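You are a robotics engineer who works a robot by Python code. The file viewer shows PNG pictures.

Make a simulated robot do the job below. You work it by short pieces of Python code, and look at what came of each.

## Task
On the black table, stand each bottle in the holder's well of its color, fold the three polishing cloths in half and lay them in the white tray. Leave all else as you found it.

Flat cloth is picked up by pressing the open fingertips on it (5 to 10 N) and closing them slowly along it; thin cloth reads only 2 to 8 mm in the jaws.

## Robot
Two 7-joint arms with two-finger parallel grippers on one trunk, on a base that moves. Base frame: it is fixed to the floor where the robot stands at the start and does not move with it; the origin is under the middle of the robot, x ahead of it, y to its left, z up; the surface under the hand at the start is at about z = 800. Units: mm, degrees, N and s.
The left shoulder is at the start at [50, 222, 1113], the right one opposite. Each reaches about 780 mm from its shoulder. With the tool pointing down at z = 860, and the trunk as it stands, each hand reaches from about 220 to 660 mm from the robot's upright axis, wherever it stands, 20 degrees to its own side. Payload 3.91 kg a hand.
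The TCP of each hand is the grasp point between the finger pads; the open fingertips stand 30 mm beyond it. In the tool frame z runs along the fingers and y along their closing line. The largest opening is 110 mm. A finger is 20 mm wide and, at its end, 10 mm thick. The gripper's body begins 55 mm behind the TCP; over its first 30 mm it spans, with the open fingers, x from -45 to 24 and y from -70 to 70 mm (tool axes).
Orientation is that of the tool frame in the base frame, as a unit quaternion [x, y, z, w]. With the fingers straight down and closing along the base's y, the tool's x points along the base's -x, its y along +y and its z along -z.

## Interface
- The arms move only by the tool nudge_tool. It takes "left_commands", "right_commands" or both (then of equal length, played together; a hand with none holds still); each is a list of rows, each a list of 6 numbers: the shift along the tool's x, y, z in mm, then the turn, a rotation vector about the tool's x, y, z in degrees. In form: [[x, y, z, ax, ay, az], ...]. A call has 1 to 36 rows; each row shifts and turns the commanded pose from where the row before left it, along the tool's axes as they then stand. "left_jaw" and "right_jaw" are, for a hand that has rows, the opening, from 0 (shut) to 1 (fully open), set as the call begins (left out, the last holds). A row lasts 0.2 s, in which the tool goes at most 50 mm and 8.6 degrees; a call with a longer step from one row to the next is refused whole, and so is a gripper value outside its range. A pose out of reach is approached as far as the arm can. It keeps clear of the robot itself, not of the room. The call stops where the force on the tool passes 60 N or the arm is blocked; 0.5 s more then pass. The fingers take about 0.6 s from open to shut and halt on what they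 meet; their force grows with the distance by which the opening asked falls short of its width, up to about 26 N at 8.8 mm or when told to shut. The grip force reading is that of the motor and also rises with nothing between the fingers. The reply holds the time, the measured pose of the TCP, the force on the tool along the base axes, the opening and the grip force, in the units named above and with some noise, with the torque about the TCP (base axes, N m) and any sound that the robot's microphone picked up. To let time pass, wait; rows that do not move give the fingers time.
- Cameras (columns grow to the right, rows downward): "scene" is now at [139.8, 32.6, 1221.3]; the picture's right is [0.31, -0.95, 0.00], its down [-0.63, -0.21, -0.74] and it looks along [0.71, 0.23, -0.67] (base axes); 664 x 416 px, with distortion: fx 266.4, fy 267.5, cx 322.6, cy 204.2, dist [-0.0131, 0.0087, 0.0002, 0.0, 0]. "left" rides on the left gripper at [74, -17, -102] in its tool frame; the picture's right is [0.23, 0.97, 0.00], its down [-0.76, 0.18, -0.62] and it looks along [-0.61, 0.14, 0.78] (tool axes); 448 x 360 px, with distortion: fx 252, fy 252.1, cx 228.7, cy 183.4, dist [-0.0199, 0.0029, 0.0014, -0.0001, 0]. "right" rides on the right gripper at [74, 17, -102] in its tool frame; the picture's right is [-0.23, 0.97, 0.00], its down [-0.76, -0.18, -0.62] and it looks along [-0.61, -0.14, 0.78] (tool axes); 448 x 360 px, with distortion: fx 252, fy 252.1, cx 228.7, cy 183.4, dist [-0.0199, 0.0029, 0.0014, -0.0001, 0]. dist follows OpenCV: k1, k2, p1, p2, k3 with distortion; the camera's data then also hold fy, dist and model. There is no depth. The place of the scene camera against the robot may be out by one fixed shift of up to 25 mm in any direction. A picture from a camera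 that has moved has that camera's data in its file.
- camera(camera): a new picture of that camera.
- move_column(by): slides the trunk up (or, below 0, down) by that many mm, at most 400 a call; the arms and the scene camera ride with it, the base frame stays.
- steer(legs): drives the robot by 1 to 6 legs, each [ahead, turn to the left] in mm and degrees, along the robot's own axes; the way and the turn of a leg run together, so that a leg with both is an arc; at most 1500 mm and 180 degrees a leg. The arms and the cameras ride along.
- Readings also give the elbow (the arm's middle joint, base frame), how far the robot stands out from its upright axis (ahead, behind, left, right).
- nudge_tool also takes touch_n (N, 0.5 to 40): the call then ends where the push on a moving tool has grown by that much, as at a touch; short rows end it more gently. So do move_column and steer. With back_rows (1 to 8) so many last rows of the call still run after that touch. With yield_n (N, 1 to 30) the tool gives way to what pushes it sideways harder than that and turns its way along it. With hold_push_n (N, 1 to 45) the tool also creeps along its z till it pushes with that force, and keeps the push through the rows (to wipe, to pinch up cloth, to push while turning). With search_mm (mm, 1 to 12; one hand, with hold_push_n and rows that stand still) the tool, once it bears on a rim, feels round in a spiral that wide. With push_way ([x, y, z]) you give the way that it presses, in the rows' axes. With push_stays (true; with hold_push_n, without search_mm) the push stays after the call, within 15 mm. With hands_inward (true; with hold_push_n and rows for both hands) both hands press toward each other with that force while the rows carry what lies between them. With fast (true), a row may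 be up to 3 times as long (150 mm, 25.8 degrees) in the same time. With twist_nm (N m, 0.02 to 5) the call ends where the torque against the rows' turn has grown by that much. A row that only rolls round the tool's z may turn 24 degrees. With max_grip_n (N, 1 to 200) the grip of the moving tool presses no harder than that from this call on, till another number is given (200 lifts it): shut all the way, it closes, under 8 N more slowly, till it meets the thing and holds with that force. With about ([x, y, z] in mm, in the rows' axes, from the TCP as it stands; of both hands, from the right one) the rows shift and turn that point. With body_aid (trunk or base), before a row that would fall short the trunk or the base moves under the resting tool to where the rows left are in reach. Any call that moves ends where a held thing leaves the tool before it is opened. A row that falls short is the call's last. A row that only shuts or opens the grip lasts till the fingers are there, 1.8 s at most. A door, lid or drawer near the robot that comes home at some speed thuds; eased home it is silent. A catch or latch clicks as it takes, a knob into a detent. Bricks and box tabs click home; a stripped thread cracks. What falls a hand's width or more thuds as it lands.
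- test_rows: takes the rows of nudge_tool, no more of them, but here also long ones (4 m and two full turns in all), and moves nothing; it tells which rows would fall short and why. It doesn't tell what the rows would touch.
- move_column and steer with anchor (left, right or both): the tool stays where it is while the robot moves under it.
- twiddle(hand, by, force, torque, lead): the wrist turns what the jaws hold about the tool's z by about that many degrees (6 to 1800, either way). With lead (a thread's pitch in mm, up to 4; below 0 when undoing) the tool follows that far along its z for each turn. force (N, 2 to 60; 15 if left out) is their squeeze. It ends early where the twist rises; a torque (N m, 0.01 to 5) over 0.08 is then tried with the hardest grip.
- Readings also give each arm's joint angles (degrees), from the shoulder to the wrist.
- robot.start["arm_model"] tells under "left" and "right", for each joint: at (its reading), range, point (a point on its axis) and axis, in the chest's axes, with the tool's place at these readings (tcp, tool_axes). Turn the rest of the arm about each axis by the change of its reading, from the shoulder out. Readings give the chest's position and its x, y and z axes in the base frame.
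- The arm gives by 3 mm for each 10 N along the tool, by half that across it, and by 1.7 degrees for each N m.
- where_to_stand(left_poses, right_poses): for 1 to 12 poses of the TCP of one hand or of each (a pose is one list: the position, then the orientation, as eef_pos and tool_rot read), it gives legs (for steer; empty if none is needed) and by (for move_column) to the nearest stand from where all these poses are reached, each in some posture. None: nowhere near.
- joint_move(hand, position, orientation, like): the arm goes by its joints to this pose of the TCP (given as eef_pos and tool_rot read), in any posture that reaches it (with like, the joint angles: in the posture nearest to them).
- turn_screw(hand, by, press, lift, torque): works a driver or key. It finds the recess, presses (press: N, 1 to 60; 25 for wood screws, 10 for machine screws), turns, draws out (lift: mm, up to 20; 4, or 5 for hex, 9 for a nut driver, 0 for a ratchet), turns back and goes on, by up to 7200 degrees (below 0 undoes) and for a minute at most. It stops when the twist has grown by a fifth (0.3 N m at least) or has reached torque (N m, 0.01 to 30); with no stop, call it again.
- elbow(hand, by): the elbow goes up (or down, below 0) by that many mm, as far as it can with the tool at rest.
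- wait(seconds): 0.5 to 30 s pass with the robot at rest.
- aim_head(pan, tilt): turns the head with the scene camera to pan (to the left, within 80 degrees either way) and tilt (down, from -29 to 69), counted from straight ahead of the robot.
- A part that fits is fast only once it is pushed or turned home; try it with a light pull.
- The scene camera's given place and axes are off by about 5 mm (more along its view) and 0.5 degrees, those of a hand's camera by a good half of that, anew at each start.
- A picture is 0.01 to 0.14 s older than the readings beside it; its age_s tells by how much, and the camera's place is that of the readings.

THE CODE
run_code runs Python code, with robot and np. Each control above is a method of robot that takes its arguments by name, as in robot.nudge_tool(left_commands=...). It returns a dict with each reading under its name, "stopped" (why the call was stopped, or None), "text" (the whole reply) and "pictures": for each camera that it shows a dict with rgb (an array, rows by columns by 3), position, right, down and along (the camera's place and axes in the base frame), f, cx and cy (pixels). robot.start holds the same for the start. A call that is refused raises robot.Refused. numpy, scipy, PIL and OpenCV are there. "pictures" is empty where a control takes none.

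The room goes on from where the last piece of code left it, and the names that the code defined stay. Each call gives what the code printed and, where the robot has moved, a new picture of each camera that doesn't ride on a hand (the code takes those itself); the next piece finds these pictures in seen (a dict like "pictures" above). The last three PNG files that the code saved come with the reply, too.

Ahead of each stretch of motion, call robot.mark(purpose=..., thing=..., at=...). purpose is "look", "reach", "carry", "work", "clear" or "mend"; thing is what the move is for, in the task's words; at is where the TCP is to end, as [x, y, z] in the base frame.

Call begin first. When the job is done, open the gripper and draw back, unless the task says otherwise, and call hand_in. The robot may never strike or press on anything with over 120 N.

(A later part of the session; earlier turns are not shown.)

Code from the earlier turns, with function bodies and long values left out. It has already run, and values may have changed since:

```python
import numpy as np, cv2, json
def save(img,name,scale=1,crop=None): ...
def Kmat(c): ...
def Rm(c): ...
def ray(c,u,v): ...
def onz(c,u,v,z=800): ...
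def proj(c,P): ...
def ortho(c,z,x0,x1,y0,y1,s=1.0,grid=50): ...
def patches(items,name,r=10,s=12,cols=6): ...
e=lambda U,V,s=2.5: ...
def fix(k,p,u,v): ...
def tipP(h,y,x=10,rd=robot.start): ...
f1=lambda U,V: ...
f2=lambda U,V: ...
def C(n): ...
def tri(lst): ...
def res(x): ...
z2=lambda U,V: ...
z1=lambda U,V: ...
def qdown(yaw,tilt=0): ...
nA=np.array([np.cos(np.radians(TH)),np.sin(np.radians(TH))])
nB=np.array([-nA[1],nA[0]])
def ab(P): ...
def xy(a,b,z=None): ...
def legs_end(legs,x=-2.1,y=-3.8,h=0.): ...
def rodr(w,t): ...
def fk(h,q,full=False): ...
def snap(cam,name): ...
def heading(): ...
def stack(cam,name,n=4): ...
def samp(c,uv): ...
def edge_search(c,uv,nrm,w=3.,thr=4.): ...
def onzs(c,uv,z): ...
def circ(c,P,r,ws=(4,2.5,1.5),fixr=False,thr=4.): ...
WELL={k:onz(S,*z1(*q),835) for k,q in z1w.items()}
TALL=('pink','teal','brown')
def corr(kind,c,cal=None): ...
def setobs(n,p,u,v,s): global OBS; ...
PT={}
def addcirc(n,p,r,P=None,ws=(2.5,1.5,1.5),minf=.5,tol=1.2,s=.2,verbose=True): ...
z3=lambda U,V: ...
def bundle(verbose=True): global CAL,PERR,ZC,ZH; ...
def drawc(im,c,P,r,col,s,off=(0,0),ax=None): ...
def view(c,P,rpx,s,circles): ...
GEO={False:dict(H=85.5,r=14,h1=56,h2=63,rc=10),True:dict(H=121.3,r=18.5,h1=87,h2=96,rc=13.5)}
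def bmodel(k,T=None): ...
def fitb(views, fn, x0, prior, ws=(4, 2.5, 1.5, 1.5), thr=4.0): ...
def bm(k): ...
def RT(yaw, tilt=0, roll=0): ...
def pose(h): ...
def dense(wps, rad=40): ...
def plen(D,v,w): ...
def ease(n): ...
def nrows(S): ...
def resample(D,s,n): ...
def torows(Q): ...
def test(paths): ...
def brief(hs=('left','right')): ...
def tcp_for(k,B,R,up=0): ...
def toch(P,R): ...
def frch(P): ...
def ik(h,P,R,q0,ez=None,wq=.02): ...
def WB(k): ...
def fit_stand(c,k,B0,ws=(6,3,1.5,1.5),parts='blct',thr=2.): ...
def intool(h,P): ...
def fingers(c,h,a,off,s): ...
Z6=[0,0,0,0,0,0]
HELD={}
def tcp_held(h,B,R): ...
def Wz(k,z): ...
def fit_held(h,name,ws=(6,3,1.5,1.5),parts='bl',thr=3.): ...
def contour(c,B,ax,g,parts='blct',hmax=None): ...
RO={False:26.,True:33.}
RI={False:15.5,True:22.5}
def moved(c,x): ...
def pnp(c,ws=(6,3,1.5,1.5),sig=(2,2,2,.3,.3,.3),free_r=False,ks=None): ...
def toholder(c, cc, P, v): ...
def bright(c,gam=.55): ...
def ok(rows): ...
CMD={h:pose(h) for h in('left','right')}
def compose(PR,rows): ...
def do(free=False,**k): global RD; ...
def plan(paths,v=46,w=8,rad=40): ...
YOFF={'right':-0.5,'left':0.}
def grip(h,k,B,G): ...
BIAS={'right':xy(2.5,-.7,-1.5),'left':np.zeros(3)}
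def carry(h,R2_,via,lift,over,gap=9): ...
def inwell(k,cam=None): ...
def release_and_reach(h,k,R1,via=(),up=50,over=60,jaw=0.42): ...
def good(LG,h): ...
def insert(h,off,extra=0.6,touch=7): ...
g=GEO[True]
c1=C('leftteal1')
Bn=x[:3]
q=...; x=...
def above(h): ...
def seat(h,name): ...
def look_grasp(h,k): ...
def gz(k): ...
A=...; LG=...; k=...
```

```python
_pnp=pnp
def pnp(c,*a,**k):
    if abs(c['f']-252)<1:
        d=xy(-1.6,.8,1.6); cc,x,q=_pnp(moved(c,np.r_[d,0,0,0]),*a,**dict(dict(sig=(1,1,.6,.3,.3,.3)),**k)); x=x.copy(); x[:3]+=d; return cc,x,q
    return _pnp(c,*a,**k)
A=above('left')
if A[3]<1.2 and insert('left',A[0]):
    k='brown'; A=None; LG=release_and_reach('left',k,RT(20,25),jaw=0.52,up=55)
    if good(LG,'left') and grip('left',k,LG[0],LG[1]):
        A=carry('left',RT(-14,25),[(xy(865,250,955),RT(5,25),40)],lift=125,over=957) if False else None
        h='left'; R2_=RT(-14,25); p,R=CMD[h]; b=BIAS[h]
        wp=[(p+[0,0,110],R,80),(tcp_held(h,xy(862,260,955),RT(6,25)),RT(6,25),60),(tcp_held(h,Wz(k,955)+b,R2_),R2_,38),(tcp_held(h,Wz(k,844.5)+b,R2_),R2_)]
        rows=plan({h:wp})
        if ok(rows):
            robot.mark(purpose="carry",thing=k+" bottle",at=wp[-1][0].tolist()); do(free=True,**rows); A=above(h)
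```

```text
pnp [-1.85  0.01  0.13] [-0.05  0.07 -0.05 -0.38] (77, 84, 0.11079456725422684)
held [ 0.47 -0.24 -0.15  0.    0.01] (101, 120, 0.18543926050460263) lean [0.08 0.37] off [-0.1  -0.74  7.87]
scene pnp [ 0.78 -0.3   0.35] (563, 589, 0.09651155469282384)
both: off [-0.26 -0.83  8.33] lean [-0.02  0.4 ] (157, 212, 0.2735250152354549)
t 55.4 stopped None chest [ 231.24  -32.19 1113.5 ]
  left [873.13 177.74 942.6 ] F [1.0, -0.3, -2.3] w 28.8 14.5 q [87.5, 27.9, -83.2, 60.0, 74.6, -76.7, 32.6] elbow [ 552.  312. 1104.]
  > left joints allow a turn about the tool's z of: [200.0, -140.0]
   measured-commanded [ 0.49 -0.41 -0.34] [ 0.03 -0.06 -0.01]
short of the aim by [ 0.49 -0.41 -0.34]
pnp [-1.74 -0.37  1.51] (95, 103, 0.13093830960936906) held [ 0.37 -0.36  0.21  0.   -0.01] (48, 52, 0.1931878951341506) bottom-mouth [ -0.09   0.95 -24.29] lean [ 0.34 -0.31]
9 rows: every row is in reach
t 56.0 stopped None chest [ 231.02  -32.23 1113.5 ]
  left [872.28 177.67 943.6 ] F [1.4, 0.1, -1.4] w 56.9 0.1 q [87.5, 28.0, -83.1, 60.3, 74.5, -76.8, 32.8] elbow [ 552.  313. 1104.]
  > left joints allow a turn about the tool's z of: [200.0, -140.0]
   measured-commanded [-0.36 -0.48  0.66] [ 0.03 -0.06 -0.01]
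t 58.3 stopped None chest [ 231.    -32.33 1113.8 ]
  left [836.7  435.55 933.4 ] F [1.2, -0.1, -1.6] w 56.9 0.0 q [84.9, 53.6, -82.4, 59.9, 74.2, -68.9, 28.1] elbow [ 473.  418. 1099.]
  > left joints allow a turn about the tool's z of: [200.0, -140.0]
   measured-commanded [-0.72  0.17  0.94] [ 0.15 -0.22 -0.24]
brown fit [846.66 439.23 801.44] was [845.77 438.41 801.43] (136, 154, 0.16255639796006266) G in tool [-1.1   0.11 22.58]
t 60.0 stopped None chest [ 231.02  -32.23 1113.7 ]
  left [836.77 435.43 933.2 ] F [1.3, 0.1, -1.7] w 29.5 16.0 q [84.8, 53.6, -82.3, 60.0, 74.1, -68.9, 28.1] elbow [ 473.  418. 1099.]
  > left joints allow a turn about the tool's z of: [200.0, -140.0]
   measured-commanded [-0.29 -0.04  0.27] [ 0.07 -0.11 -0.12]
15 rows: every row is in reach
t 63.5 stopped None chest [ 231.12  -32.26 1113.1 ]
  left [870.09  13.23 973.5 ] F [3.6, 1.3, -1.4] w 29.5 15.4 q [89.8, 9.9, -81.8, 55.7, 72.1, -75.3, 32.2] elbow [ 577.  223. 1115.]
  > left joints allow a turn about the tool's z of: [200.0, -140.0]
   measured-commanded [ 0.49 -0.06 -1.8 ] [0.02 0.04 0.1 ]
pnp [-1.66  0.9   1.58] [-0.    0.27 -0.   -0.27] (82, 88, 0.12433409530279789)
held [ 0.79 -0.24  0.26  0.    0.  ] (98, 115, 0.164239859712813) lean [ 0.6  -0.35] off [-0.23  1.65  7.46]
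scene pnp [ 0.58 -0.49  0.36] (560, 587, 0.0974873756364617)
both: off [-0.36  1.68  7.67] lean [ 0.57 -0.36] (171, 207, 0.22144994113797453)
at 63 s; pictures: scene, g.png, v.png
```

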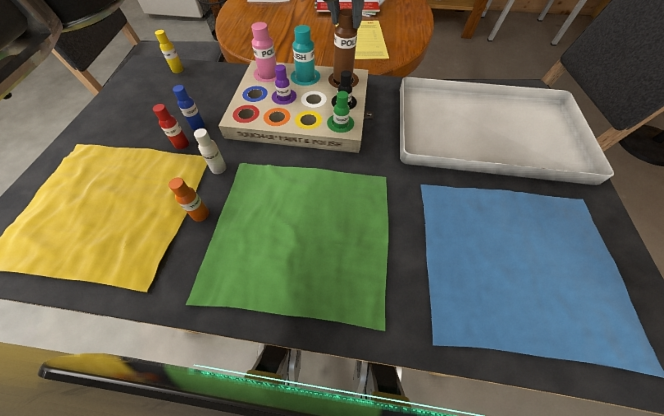

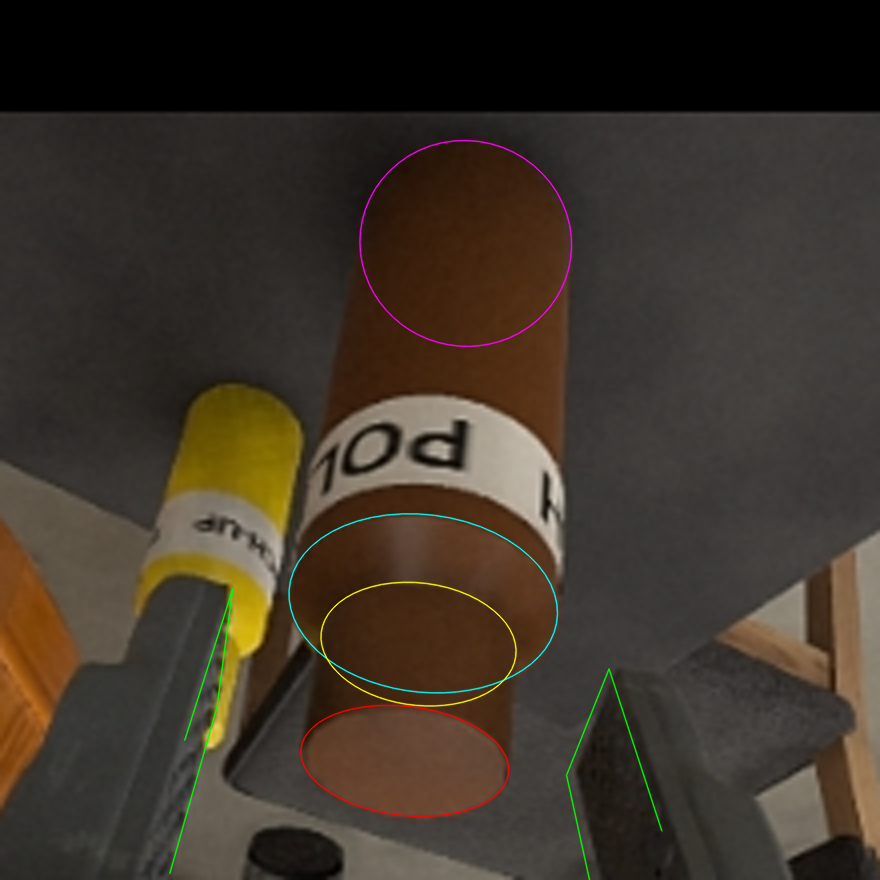

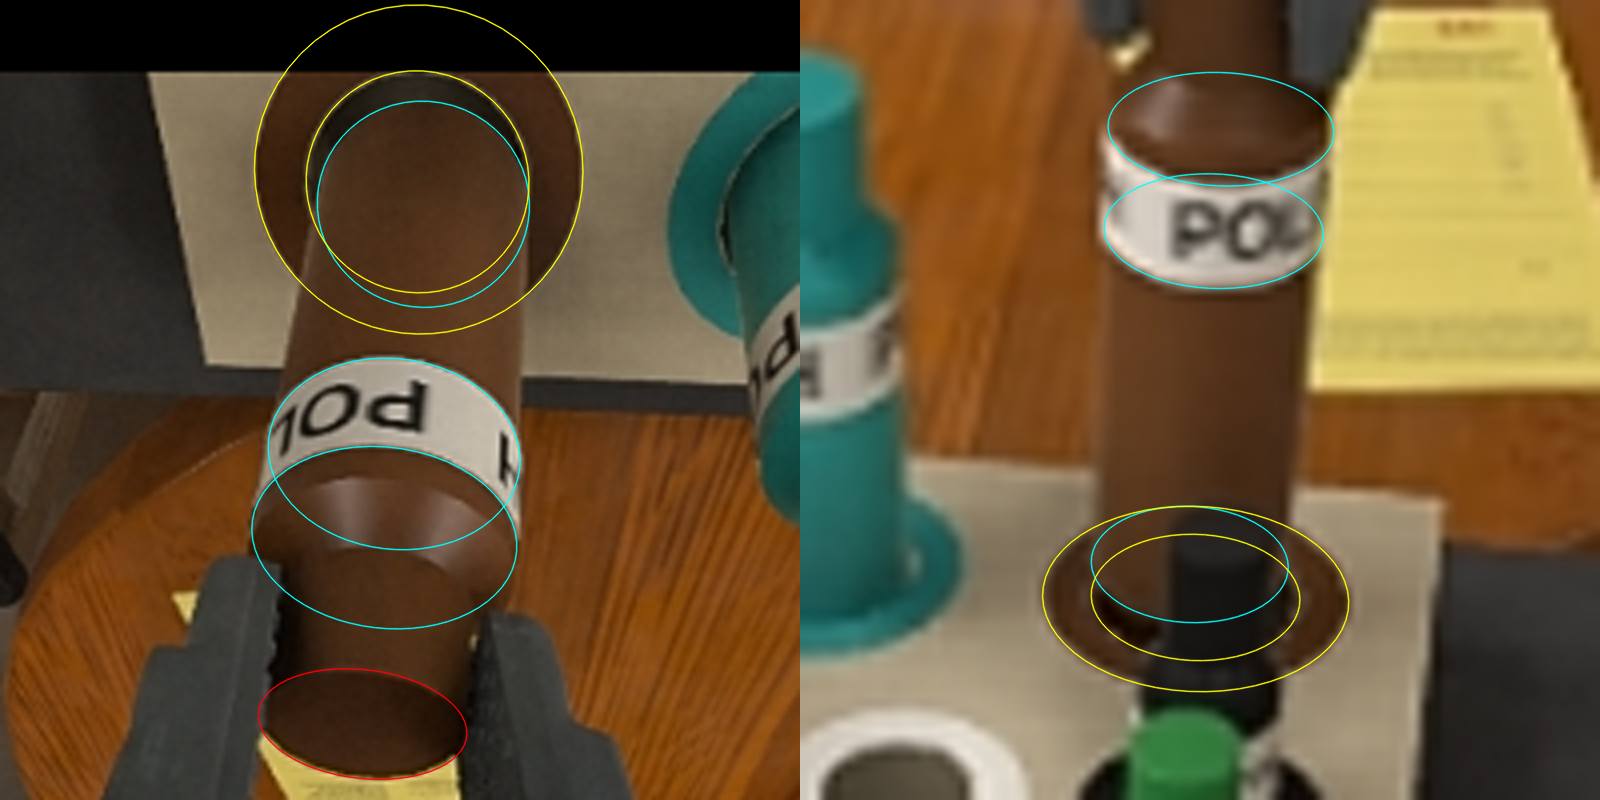

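```python
PLACED=set(['purple','black','green','teal','pink'])
def obstacles(skip):
    O=[]
    for k in WELL:
        if k in skip: continue
        g=GEO[k in TALL]; B=Wz(k,811.3) if k in PLACED else PT['B'+k]
        O+=[(k,B[:2],g['r'],B[2]+g['h2']-2),(k,B[:2],g['rc'],B[2]+g['H'])]
    return O
def box(x,y,z,n=5): return np.array(np.meshgrid(np.linspace(*x,n),np.linspace(*y,n*2),np.linspace(*z,n))).reshape(3,-1).T
def handpts(h,w):
    cy=17 if h=='right' else -17
    return np.vstack([box((-10,10),(w/2,w/2+10),(5,30),3),box((-10,10),(-w/2-10,-w/2),(5,30),3),box((-10,10),(w/2,w/2+17),(-55,5),3),box((-10,10),(-w/2-17,-w/2),(-55,5),3),box((-45,24),(-70,70),(-85,-55)),box((55,105),(cy-25,cy+25),(-135,-85))])
def clearance(h,rows,w,held=None,skip=()):
    PR=CMD[h]; best={}; HP=handpts(h,w); O=obstacles(set(skip)|({held} if held else set()))
    for j,r in enumerate(rows):
        for f in(.33,.66,1):
            p,R=compose(PR,[list(np.array(r)*f)]); X=p+R.apply(HP)
            if held:
                th=np.linspace(0,6.28,16); Bw=p+R.apply(HELD[h]['B']); X=np.vstack([X,Bw+GEO[held in TALL]['r']*np.c_[np.cos(th),np.sin(th),0*th]])
            for k,c,rad,top in O:
                d=np.hypot(np.maximum(np.linalg.norm(X[:,:2]-c,axis=1)-rad,0),np.maximum(X[:,2]-top,0)).min(); best[k]=min(best.get(k,1e9),d)
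            if j<len(rows)-1:
                a_,b_=X[:,:2]@nA,X[:,:2]@nB; d=np.sqrt(np.maximum(np.abs(a_-813)-110,0)**2+np.maximum(np.abs(b_-94)-134,0)**2+np.maximum(X[:,2]-836,0)**2).min(); best['holder']=min(best.get('holder',1e9),d)
        PR=compose(PR,[r])
    print('clearance',{k:round(v) for k,v in best.items() if v<40}); return min(best.values())
def release_and_reach(h,k,R1,via=(),up=50,over=60,jaw=0.42):
    p,R=CMD[h]; B=PT['B'+k]; old=HELD[h]['k']; PLACED.add(old)
    wp=[(p+[0,0,up],R,up-27)]+list(via)+[(tcp_for(k,B,R1,over),R1,over-27),(tcp_for(k,B,R1),R1)]
    rows=plan({h:wp})
    if not ok(rows) or clearance(h,rows[h+'_commands'],jaw*110)<7: return False
    robot.mark(purpose="clear",thing=old+" bottle",at=p.tolist())
    do(**{h+'_commands':[Z6],h+'_jaw':jaw})
    robot.mark(purpose="reach",thing=k+" bottle",at=wp[-1][0].tolist()); do(free=True,**rows); return look_grasp(h,k)
def carry(h,R2_,via,lift,over,gap=9,r0=None,r1=None):
    k=HELD[h]['k']; p,R=CMD[h]; b=BIAS[h]
    wp=[(p+[0,0,lift],R,r0 or max(lift-30,15))]+[(tcp_held(h,w[0],w[1]),)+tuple(w[1:]) for w in via]+[(tcp_held(h,Wz(k,over)+b,R2_),R2_,r1 or min(over-848,45)),(tcp_held(h,Wz(k,835.5+gap)+b,R2_),R2_)]
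    rows=plan({h:wp})
    if not ok(rows) or clearance(h,rows[h+'_commands'],20,k)<10: return None
    robot.mark(purpose="carry",thing=k+" bottle",at=wp[-1][0].tolist()); do(free=True,**rows); return above(h)
if A[3]<1.2 and insert('left',A[0]):
    k='blue'; A=None; LG=release_and_reach('left',k,RT(8,10),jaw=0.5,up=55,over=65)
    if good(LG,'left') and grip('left',k,LG[0],LG[1]):
        A=carry('left',RT(0,10),[],lift=68,over=872)
```

```text
t 65.2 stopped None chest [ 231.12  -32.26 1113.3 ]
  left [870.94  11.84 941.3 ] F [2.3, 1.3, -0.8] w 29.5 14.9 q [87.5, 9.9, -84.6, 55.6, 71.8, -71.5, 33.2] elbow [ 577.  222. 1102.]
  > left joints allow a turn about the tool's z of: [200.0, -140.0]
   measured-commanded [ 0.73  0.26 -0.53] [-0.02  0.02 -0.06]
short of the aim by [ 0.73  0.26 -0.53]
pnp [-1.56  0.75  2.67] (116, 122, 0.12611789965406622) held [ 0.94 -0.14  0.29  0.01 -0.  ] (53, 55, 0.18628300506076628) bottom-mouth [ -0.42   0.61 -23.97] lean [ 1.16 -0.59]
11 rows: every row is in reach
clearance {'teal': 24, 'brown': 12, 'blue': 15, 'red': 32}
t 65.7 stopped None chest [ 231.12  -32.26 1113.3 ]
  left [870.47  11.66 941.4 ] F [2.2, 1.4, 0.3] w 55.4 0.1 q [87.5, 10.0, -84.6, 55.8, 71.7, -71.5, 33.4] elbow [ 577.  223. 1102.]
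  > left joints allow a turn about the tool's z of: [200.0, -140.0]
   measured-commanded [ 0.26  0.08 -0.43] [-0.02  0.02 -0.06]
t 68.3 stopped None chest [ 231.05  -32.13 1115.7 ]
  left [728.99 295.32 899.5 ] F [0.1, -0.2, -0.6] w 55.4 0.1 q [81.7, 59.3, -84.1, 94.0, 78.8, -81.8, 43.0] elbow [ 447.  436. 1093.]
  > left joints allow a turn about the tool's z of: [210.0, -130.0]
   measured-commanded [-0.6  -0.69  0.11] [-0.24  0.09 -0.1 ]
blue fit [732.85 296.4  801.44] was [733.2  296.52 801.71] (132, 151, 0.2154506128338229) G in tool [-0.3   0.44 21.43]
t 70.6 stopped None chest [ 231.02  -32.23 1115.7 ]
  left [728.96 295.23 899.8 ] F [0.0, -0.3, -0.5] w 19.1 15.3 q [81.7, 59.3, -84.1, 94.0, 78.8, -81.8, 43.0] elbow [ 447.  436. 1093.]
  > left joints allow a turn about the tool's z of: [210.0, -130.0]
   measured-commanded [-0.33 -0.44  0.35] [-0.09 -0.07  0.06]
6 rows: every row is in reach
clearance {'pink': 38, 'purple': 35, 'red': 28, 'holder': 24}
t 72.3 stopped None chest [ 231.09  -32.35 1114.7 ]
  left [802.23 186.65 942.3 ] F [1.8, -0.8, -1.6] w 19.1 15.3 q [87.4, 35.9, -82.8, 74.8, 80.3, -87.4, 38.4] elbow [ 533.  349. 1106.]
  > left joints allow a turn about the tool's z of: [210.0, -130.0]
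   measured-commanded [ 0.18 -0.3   0.44] [-0.24  0.24 -0.02]
pnp [-1.68 -0.3   1.21] [-0.03  0.05  0.07 -0.2 ] (316, 328, 0.1368496207899298)
held [ 0.21 -0.76 -0.08  0.   -0.  ] (94, 110, 0.15903169265844253) lean [ 0.39 -0.06] off [-0.52  0.19  9.42]
scene pnp [ 0.42 -0.03  0.3 ] (538, 572, 0.09422103383477792)
both: off [-0.79  0.14 10.06] lean [ 0.28 -0.06] (190, 215, 0.19247007782899112)
at 72 s; pictures: scene, g.png, v.png
```

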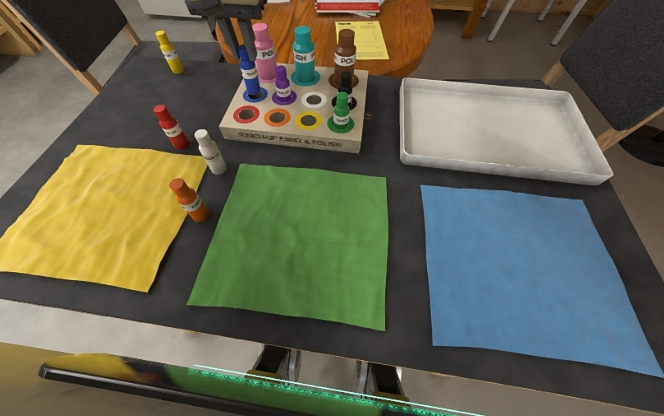

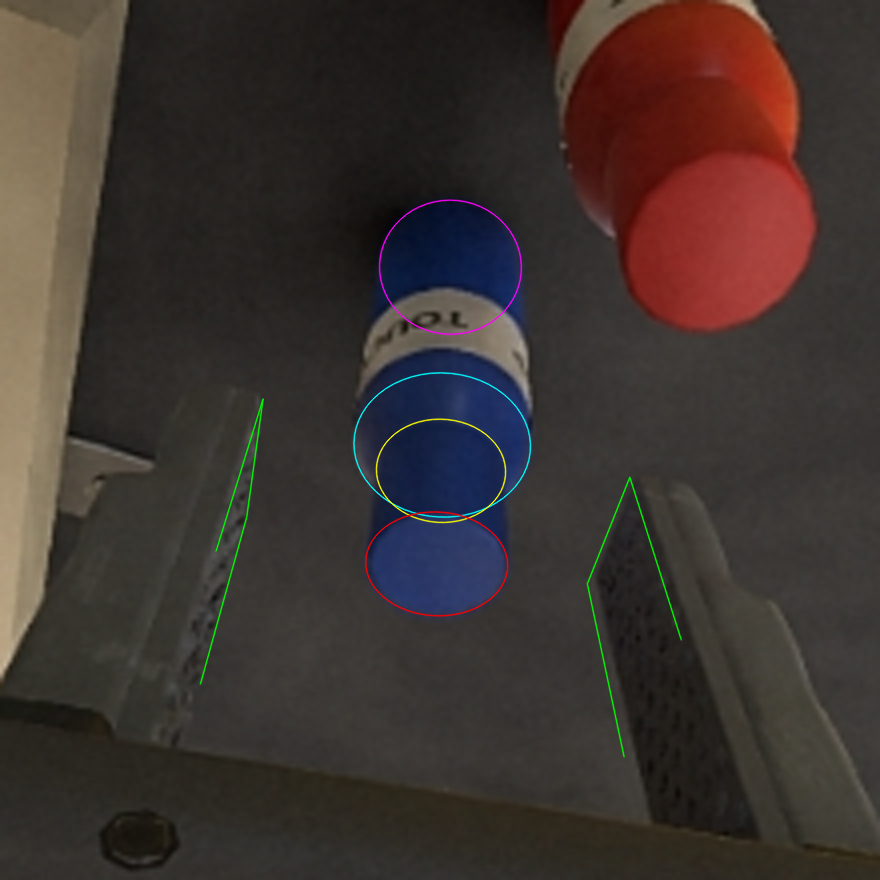

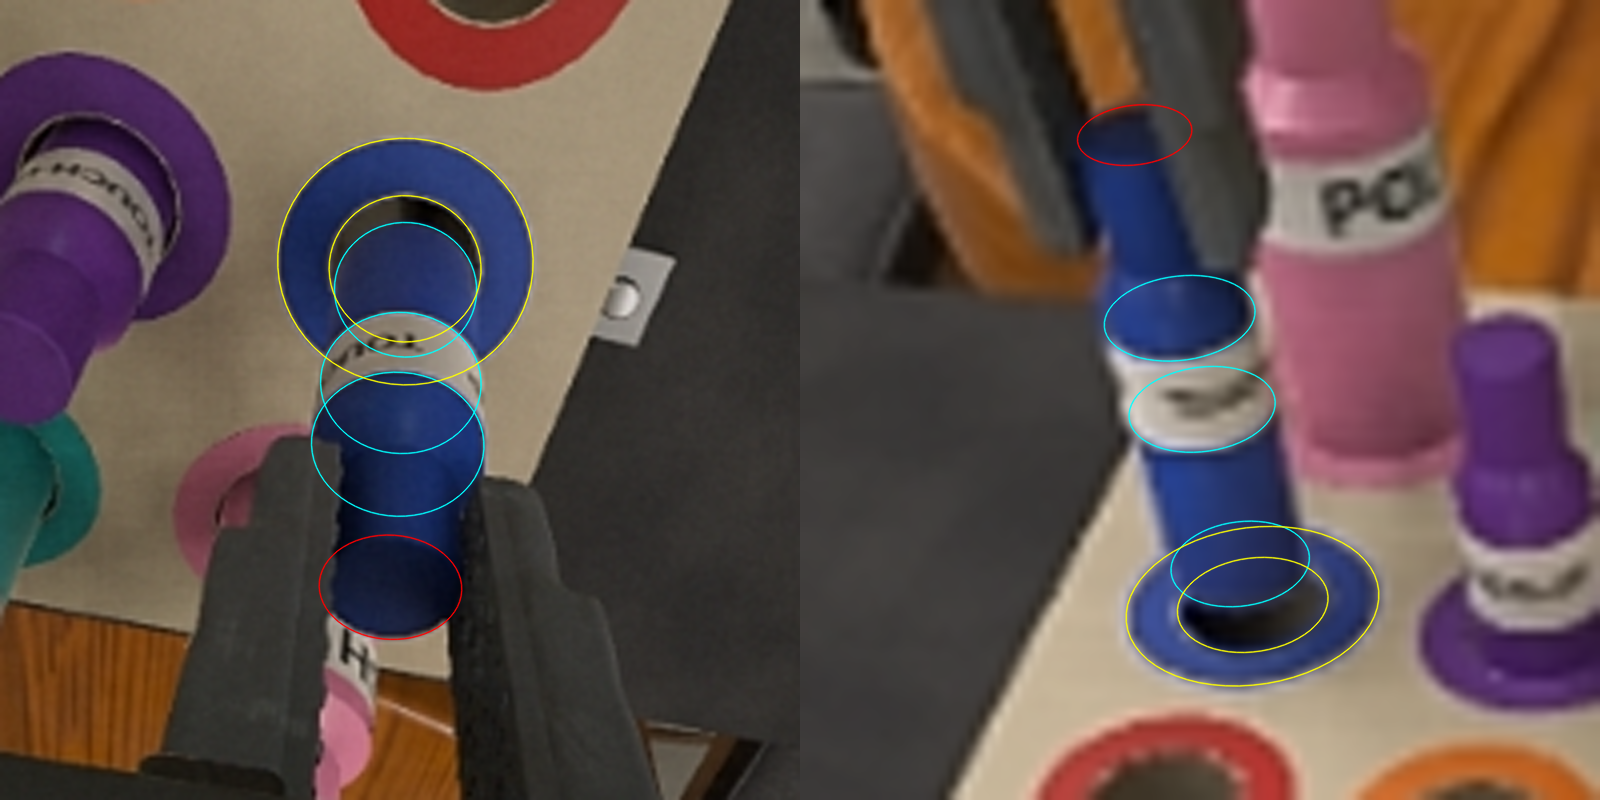

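```python
def fine(A): return A is not None and A[3]<1.2 and A[2][0]>.68*A[2][1] and np.abs(A[0][:2]).max()<4 and np.abs(A[1][:2]).max()<.03
if fine(A) and insert('left',A[0]):
    k='white'; A=None; LG=release_and_reach('left',k,RT(0,10))
    if good(LG,'left') and grip('left',k,LG[0],LG[1]):
        A=carry('left',RT(-8,10),[(xy(730,75,872),RT(-6,10),50)],lift=68,over=868)
```

```text
t 74.0 stopped None chest [ 231.02  -32.23 1114.7 ]
  left [803.34 186.54 907.8 ] F [0.3, 1.3, -1.3] w 19.1 15.7 q [83.8, 35.7, -83.5, 74.3, 78.2, -83.9, 38.4] elbow [ 532.  348. 1090.]
  > left joints allow a turn about the tool's z of: [210.0, -130.0]
   measured-commanded [ 0.41 -0.12  0.68] [-0.12  0.12 -0.01]
short of the aim by [ 0.41 -0.12  0.68]
pnp [-1.51 -0.43  1.38] (299, 315, 0.14821135771537544) held [ 0.7  -0.58 -0.43  0.01 -0.  ] (50, 55, 0.1300737786017056) bottom-mouth [  0.39   0.12 -25.3 ] lean [ 0.99 -0.11]
8 rows: every row is in reach
clearance {'blue': 13, 'purple': 18, 'white': 11}
t 74.6 stopped None chest [ 231.02  -32.23 1114.6 ]
  left [803.43 186.51 907.7 ] F [0.4, 1.4, -0.9] w 46.1 0.1 q [83.8, 35.7, -83.5, 74.3, 78.2, -83.9, 38.4] elbow [ 532.  348. 1090.]
  > left joints allow a turn about the tool's z of: [210.0, -130.0]
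   measured-commanded [ 0.51 -0.15  0.58] [-0.12  0.12 -0.01]
t 76.7 stopped None chest [ 231.12  -32.26 1112.7 ]
  left [627.25 213.63 898.9 ] F [1.5, 0.2, -0.7] w 46.1 0.0 q [81.1, 64.1, -85.4, 122.9, 76.3, -83.8, 59.1] elbow [ 426.  449. 1091.]
  > left joints allow a turn about the tool's z of: [230.0, -110.0]
   measured-commanded [ 0.11  0.23 -0.49] [ 0.16 -0.18 -0.08]
white fit [630.61 213.09 801.4 ] was [630.78 213.41 801.71] (128, 146, 0.12868465216040356) G in tool [ 0.31 -0.49 20.77]
t 78.4 stopped None chest [ 231.02  -32.23 1112.7 ]
  left [627.03 213.59 898.9 ] F [2.3, 0.0, -0.4] w 19.1 15.5 q [81.1, 64.1, -85.3, 123.0, 76.3, -83.9, 59.2] elbow [ 426.  449. 1091.]
  > left joints allow a turn about the tool's z of: [230.0, -110.0]
   measured-commanded [-0.16  0.07 -0.25] [ 0.08 -0.09 -0.04]
9 rows: every row is in reach
clearance {'teal': 38, 'purple': 32, 'black': 35, 'holder': 23}
t 80.9 stopped None chest [ 231.12  -32.26 1112.3 ]
  left [802.53  64.37 941.3 ] F [1.9, 0.2, -1.0] w 19.1 15.3 q [88.8, 19.9, -84.5, 69.3, 80.7, -86.7, 40.8] elbow [ 567.  273. 1108.]
  > left joints allow a turn about the tool's z of: [210.0, -130.0]
   measured-commanded [-0.34  0.14  0.3 ] [0.14 0.12 0.15]
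pnp [-1.21  0.37  1.6 ] [-0.13  0.07  0.02 -0.18] (387, 416, 0.13000772801704702)
held [ 0.17 -0.14  0.32  0.    0.01] (95, 113, 0.19215239068957385) lean [0.49 0.3 ] off [-0.61  0.48  9.96]
scene pnp [ 0.54 -0.32  0.46] (509, 563, 0.11089372480537596)
both: off [-0.71  0.49 10.11] lean [0.53 0.33] (176, 205, 0.2029931913224651)
at 81 s; pictures: scene, g.png, v.png
```

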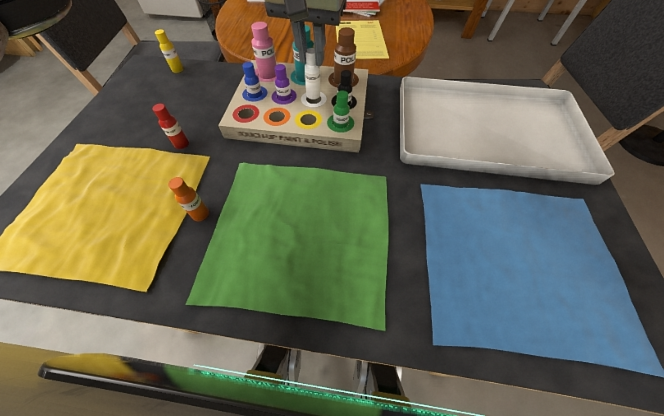

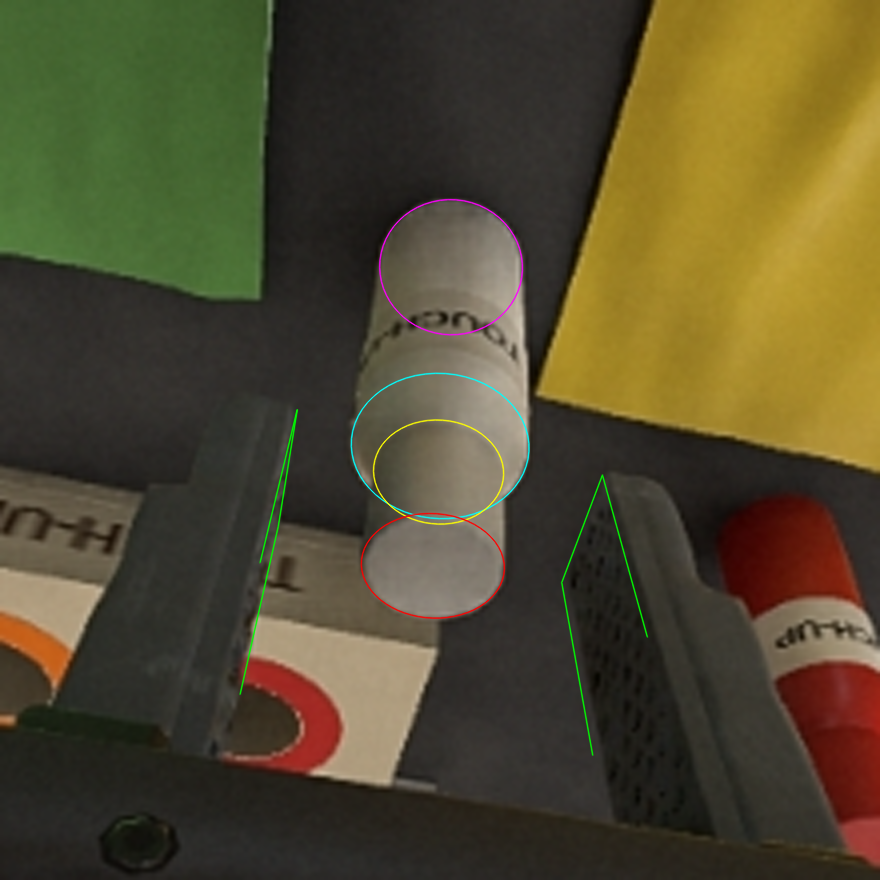

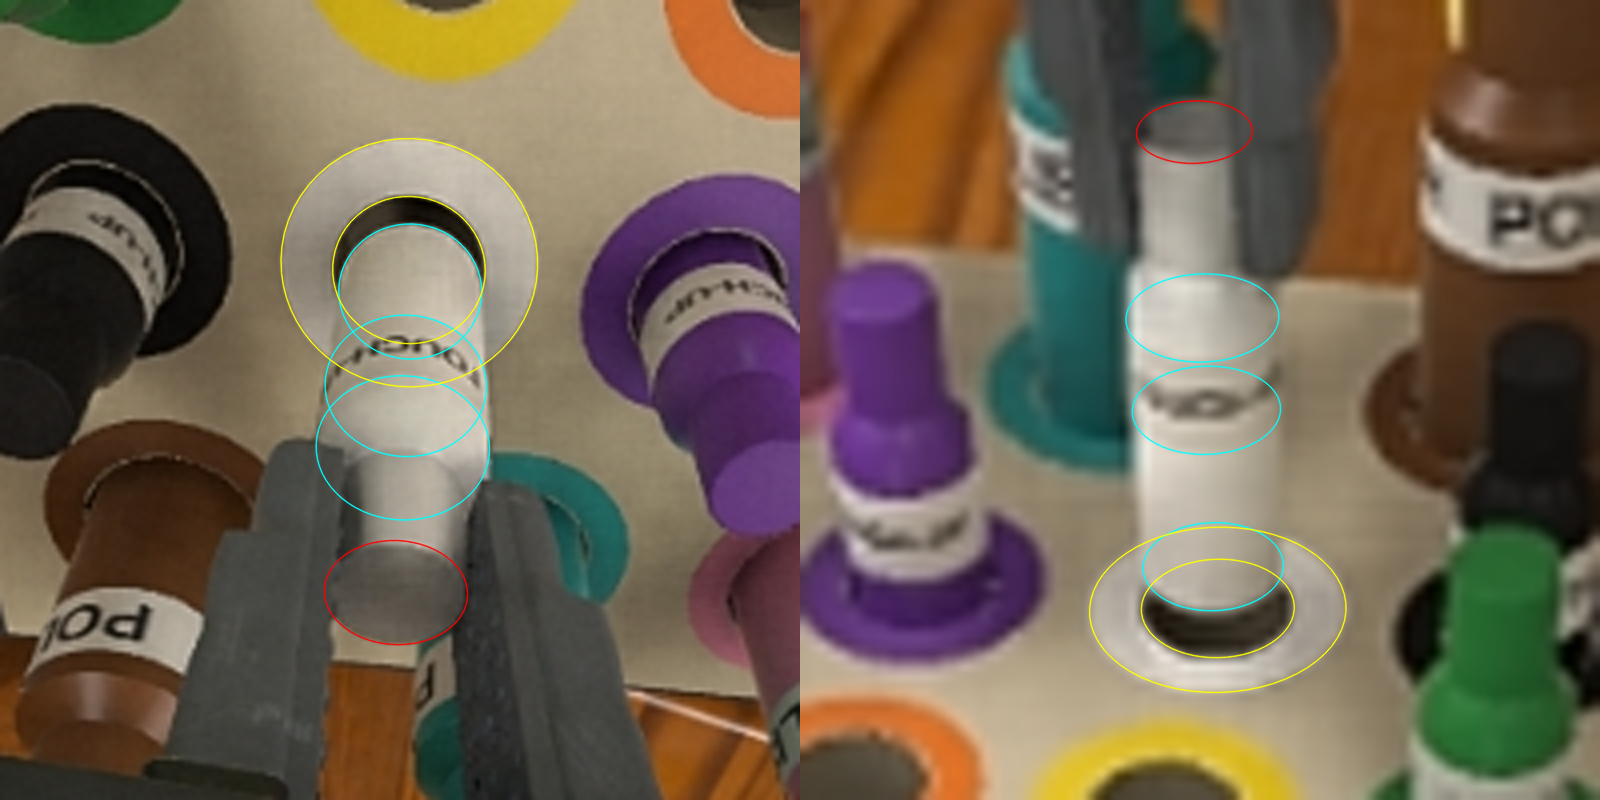

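```python
for nm in('leftbrown1','leftpink1'):
    Bn,q=fit_stand(C(nm),'yellow',PT['Byellow'],ws=(3,2,1.5),parts='bla'); print(ab(Bn),q)
if fine(A) and insert('left',A[0]):
    k='yellow'; A=None; LG=release_and_reach('left',k,RT(20,33),via=[(xy(795,270,968),RT(8,20),80)],up=58,over=55)
    if good(LG,'left') and grip('left',k,LG[0],LG[1]):
        A=carry('left',RT(-8,33),[(xy(745,250,912),RT(4,33),70)],lift=70,over=880,r0=50)
```

```text
[914.03 421.62 802.87] (102, 106, 0.12830892161368945)
[914.29 421.31 802.58] (96, 103, 0.16864890054817033)
t 82.6 stopped None chest [ 231.02  -32.23 1112.3 ]
  left [803.62  63.85 906.9 ] F [1.1, 0.3, -0.5] w 19.1 15.6 q [85.3, 19.7, -85.5, 68.8, 78.4, -83.6, 40.9] elbow [ 567.  273. 1090.]
  > left joints allow a turn about the tool's z of: [210.0, -130.0]
   measured-commanded [0.22 0.03 0.75] [0.07 0.06 0.07]
short of the aim by [0.22 0.03 0.75]
pnp [-1.29  0.73  1.82] (385, 417, 0.1399370634383434) held [ 0.7  -0.37 -0.16  0.03  0.01] (33, 40, 0.16926483946826473) bottom-mouth [ -1.38   0.04 -24.71] lean [2.1  0.31]
12 rows: every row is in reach
clearance {'teal': 34, 'blue': 38, 'purple': 15, 'white': 13, 'black': 19, 'yellow': 10}
t 83.2 stopped None chest [ 231.02  -32.23 1112.3 ]
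  left [803.6   63.75 905.8 ] F [1.8, 0.3, -0.8] w 46.1 0.0 q [85.2, 19.7, -85.5, 68.8, 78.3, -83.5, 40.9] elbow [ 567.  273. 1090.]
  > left joints allow a turn about the tool's z of: [210.0, -130.0]
   measured-commanded [ 0.19 -0.06 -0.35] [0.07 0.06 0.07]
t 86.1 stopped None chest [ 230.93  -32.2  1113.  ]
  left [903.34 418.71 896.6 ] F [1.8, 0.6, -1.5] w 46.1 0.1 q [81.1, 40.0, -82.7, 40.9, 70.9, -55.3, 25.4] elbow [ 519.  366. 1078.]
  > left joints allow a turn about the tool's z of: [200.0, -150.0]
   measured-commanded [-0.66  0.69  0.28] [-0.   -0.11 -0.13]
yellow fit [914.2  421.96 802.5 ] was [914.76 421.93 801.71] (143, 157, 0.1874736315520079) G in tool [-0.13 -0.66 20.5 ]
t 87.8 stopped None chest [ 231.02  -32.23 1113.  ]
  left [903.78 418.06 896.5 ] F [2.5, 0.7, -1.7] w 19.1 14.9 q [81.1, 39.9, -82.7, 40.9, 70.8, -55.3, 25.5] elbow [ 519.  366. 1078.]
  > left joints allow a turn about the tool's z of: [200.0, -150.0]
   measured-commanded [ 0.11 -0.3   0.04] [-0.   -0.06 -0.06]
13 rows: every row is in reach
clearance {'blue': 35, 'purple': 36, 'white': 33, 'green': 35, 'holder': 24}
t 90.8 stopped None chest [ 231.02  -32.23 1112.7 ]
  left [733.57  64.92 937.4 ] F [2.5, 1.5, -1.9] w 19.1 15.6 q [85.3, 36.1, -87.4, 110.2, 55.8, -78.2, 68.7] elbow [ 532.  350. 1093.]
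  > left joints allow a turn about the tool's z of: [260.0, -170.0]
   measured-commanded [ 0.2  -0.37 -0.13] [-0.09  0.15  0.12]
pnp [-1.54  0.5   1.48] [-0.05  0.11  0.02 -0.14] (398, 438, 0.14066895601486434)
held [ 0.85 -0.46 -0.06  0.    0.01] (109, 120, 0.1970006936082283) lean [0.49 0.11] off [0.24 0.34 8.96]
scene pnp [ 0.74 -0.2   0.16] (423, 499, 0.1329276175332775)
both: off [0.21 0.36 8.9 ] lean [0.62 0.12] (199, 218, 0.18162322143468945)
at 91 s; pictures: scene, g.png, v.png
```

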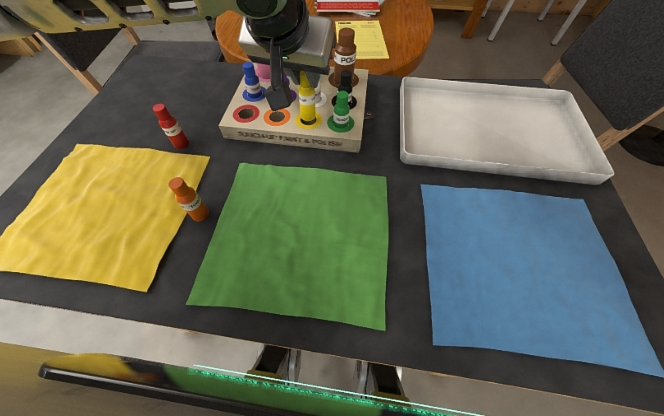

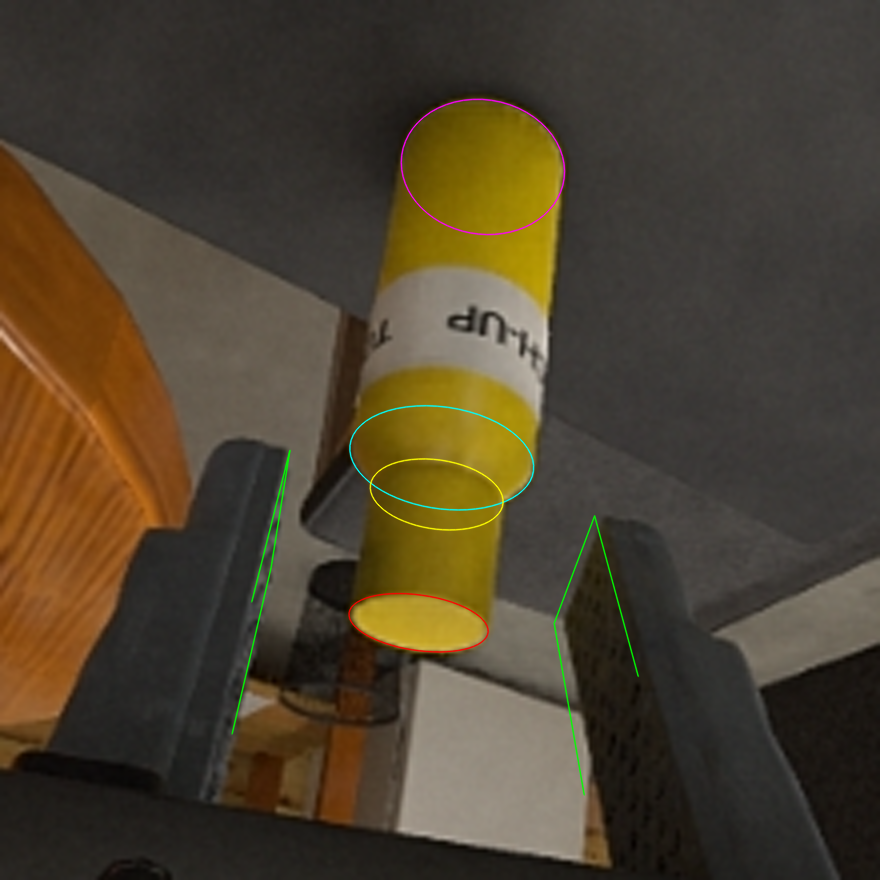

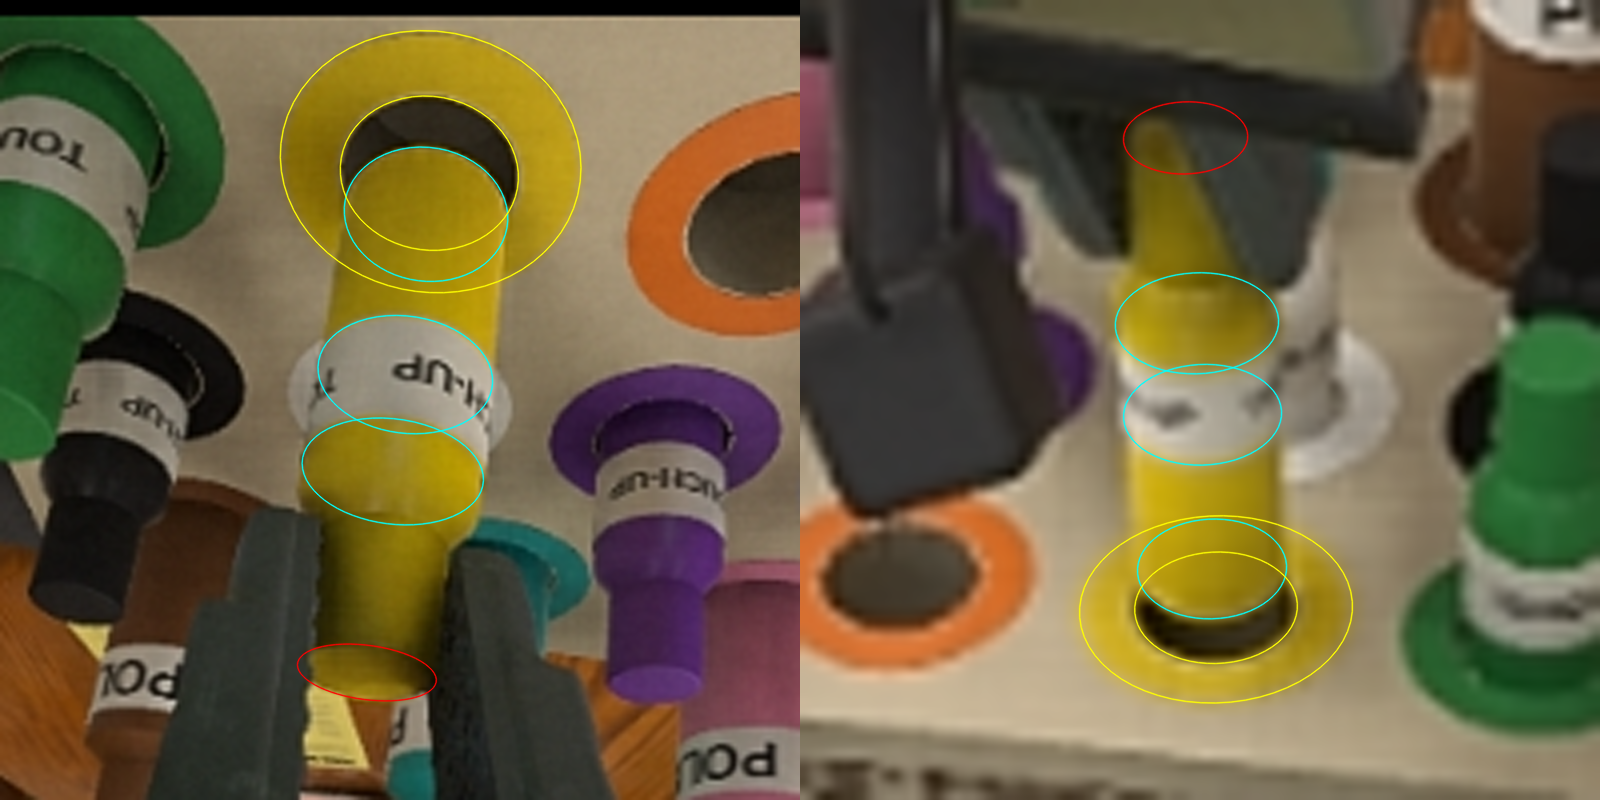

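```python
if fine(A) and insert('left',A[0]):
    k='red'; A=None; LG=release_and_reach('left',k,RT(0,8))
    if good(LG,'left') and grip('left',k,LG[0],LG[1]):
        A=carry('left',RT(0,8),[],lift=68,over=872)
```

```text
t 92.5 stopped None chest [ 230.9  -32.3 1112.7]
  left [733.82  64.32 904.6 ] F [1.9, 0.2, 0.4] w 19.1 15.1 q [81.4, 35.8, -89.2, 109.3, 51.2, -75.7, 69.9] elbow [ 530.  349. 1075.]
  > left joints allow a turn about the tool's z of: [270.0, -170.0]
   measured-commanded [ 0.56 -0.42  0.93] [-0.18 -0.07 -0.03]
short of the aim by [ 0.56 -0.42  0.93]
pnp [-1.33  0.46  2.07] (389, 457, 0.17727380844920781) held [ 0.68 -0.6  -0.36 -0.    0.  ] (46, 52, 0.07635729573841711) bottom-mouth [  0.66  -0.12 -23.84] lean [ 0.29 -0.06]
9 rows: every row is in reach
clearance {'white': 39, 'red': 11, 'yellow': 11, 'green': 18}
t 93.1 stopped None chest [ 231.02  -32.23 1112.7 ]
  left [733.72  64.35 903.3 ] F [2.4, 0.3, -0.9] w 46.1 0.0 q [81.3, 35.8, -89.3, 109.3, 51.0, -75.6, 70.0] elbow [ 530.  349. 1075.]
  > left joints allow a turn about the tool's z of: [270.0, -170.0]
   measured-commanded [ 0.46 -0.39 -0.37] [-0.15 -0.07  0.08]
t 95.5 stopped None chest [ 231.02  -32.23 1113.9 ]
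  left [675.15 307.12 899.5 ] F [1.8, -1.1, -0.4] w 46.1 0.1 q [82.5, 69.0, -85.8, 105.4, 81.9, -81.4, 36.5] elbow [ 405.  461. 1099.]
  > left joints allow a turn about the tool's z of: [210.0, -130.0]
   measured-commanded [-0.48  0.28 -0.01] [ 0.11 -0.09  0.08]
red fit [678.38 306.59 801.51] was [678.55 306.83 801.71] (140, 150, 0.1749184498049437) G in tool [-0.25 -0.49 21.24]
t 97.2 stopped None chest [ 231.02  -32.23 1113.9 ]
  left [675.15 307.12 899.6 ] F [1.8, -1.1, -0.3] w 19.1 15.5 q [82.5, 69.0, -85.8, 105.4, 81.9, -81.4, 36.6] elbow [ 405.  461. 1099.]
  > left joints allow a turn about the tool's z of: [210.0, -130.0]
   measured-commanded [-0.24  0.14  0.1 ] [-0.06 -0.06  0.05]
6 rows: every row is in reach
clearance {'blue': 33, 'holder': 25}
t 98.9 stopped None chest [ 231.    -32.33 1110.4 ]
  left [741.57 187.09 940.8 ] F [1.2, -0.2, -0.5] w 19.1 15.6 q [89.4, 44.6, -85.7, 92.2, 83.8, -88.5, 47.4] elbow [ 506.  386. 1109.]
  > left joints allow a turn about the tool's z of: [220.0, -120.0]
   measured-commanded [ 0.42  0.03 -0.8 ] [-0.03  0.01 -0.03]
pnp [-1.57 -0.68  1.7 ] [-0.04  0.09  0.04 -0.24] (422, 461, 0.1388010214377633)
held [-0.02 -0.3  -0.04  0.    0.01] (94, 110, 0.1759689736453396) lean [0.27 0.32] off [-0.09 -0.33  8.67]
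scene pnp [1.02 0.   0.46] (460, 531, 0.12970873437331257)
both: off [-0.3  -0.33  9.13] lean [0.22 0.3 ] (190, 211, 0.21198915033996524)
at 99 s; pictures: scene, g.png, v.png
```

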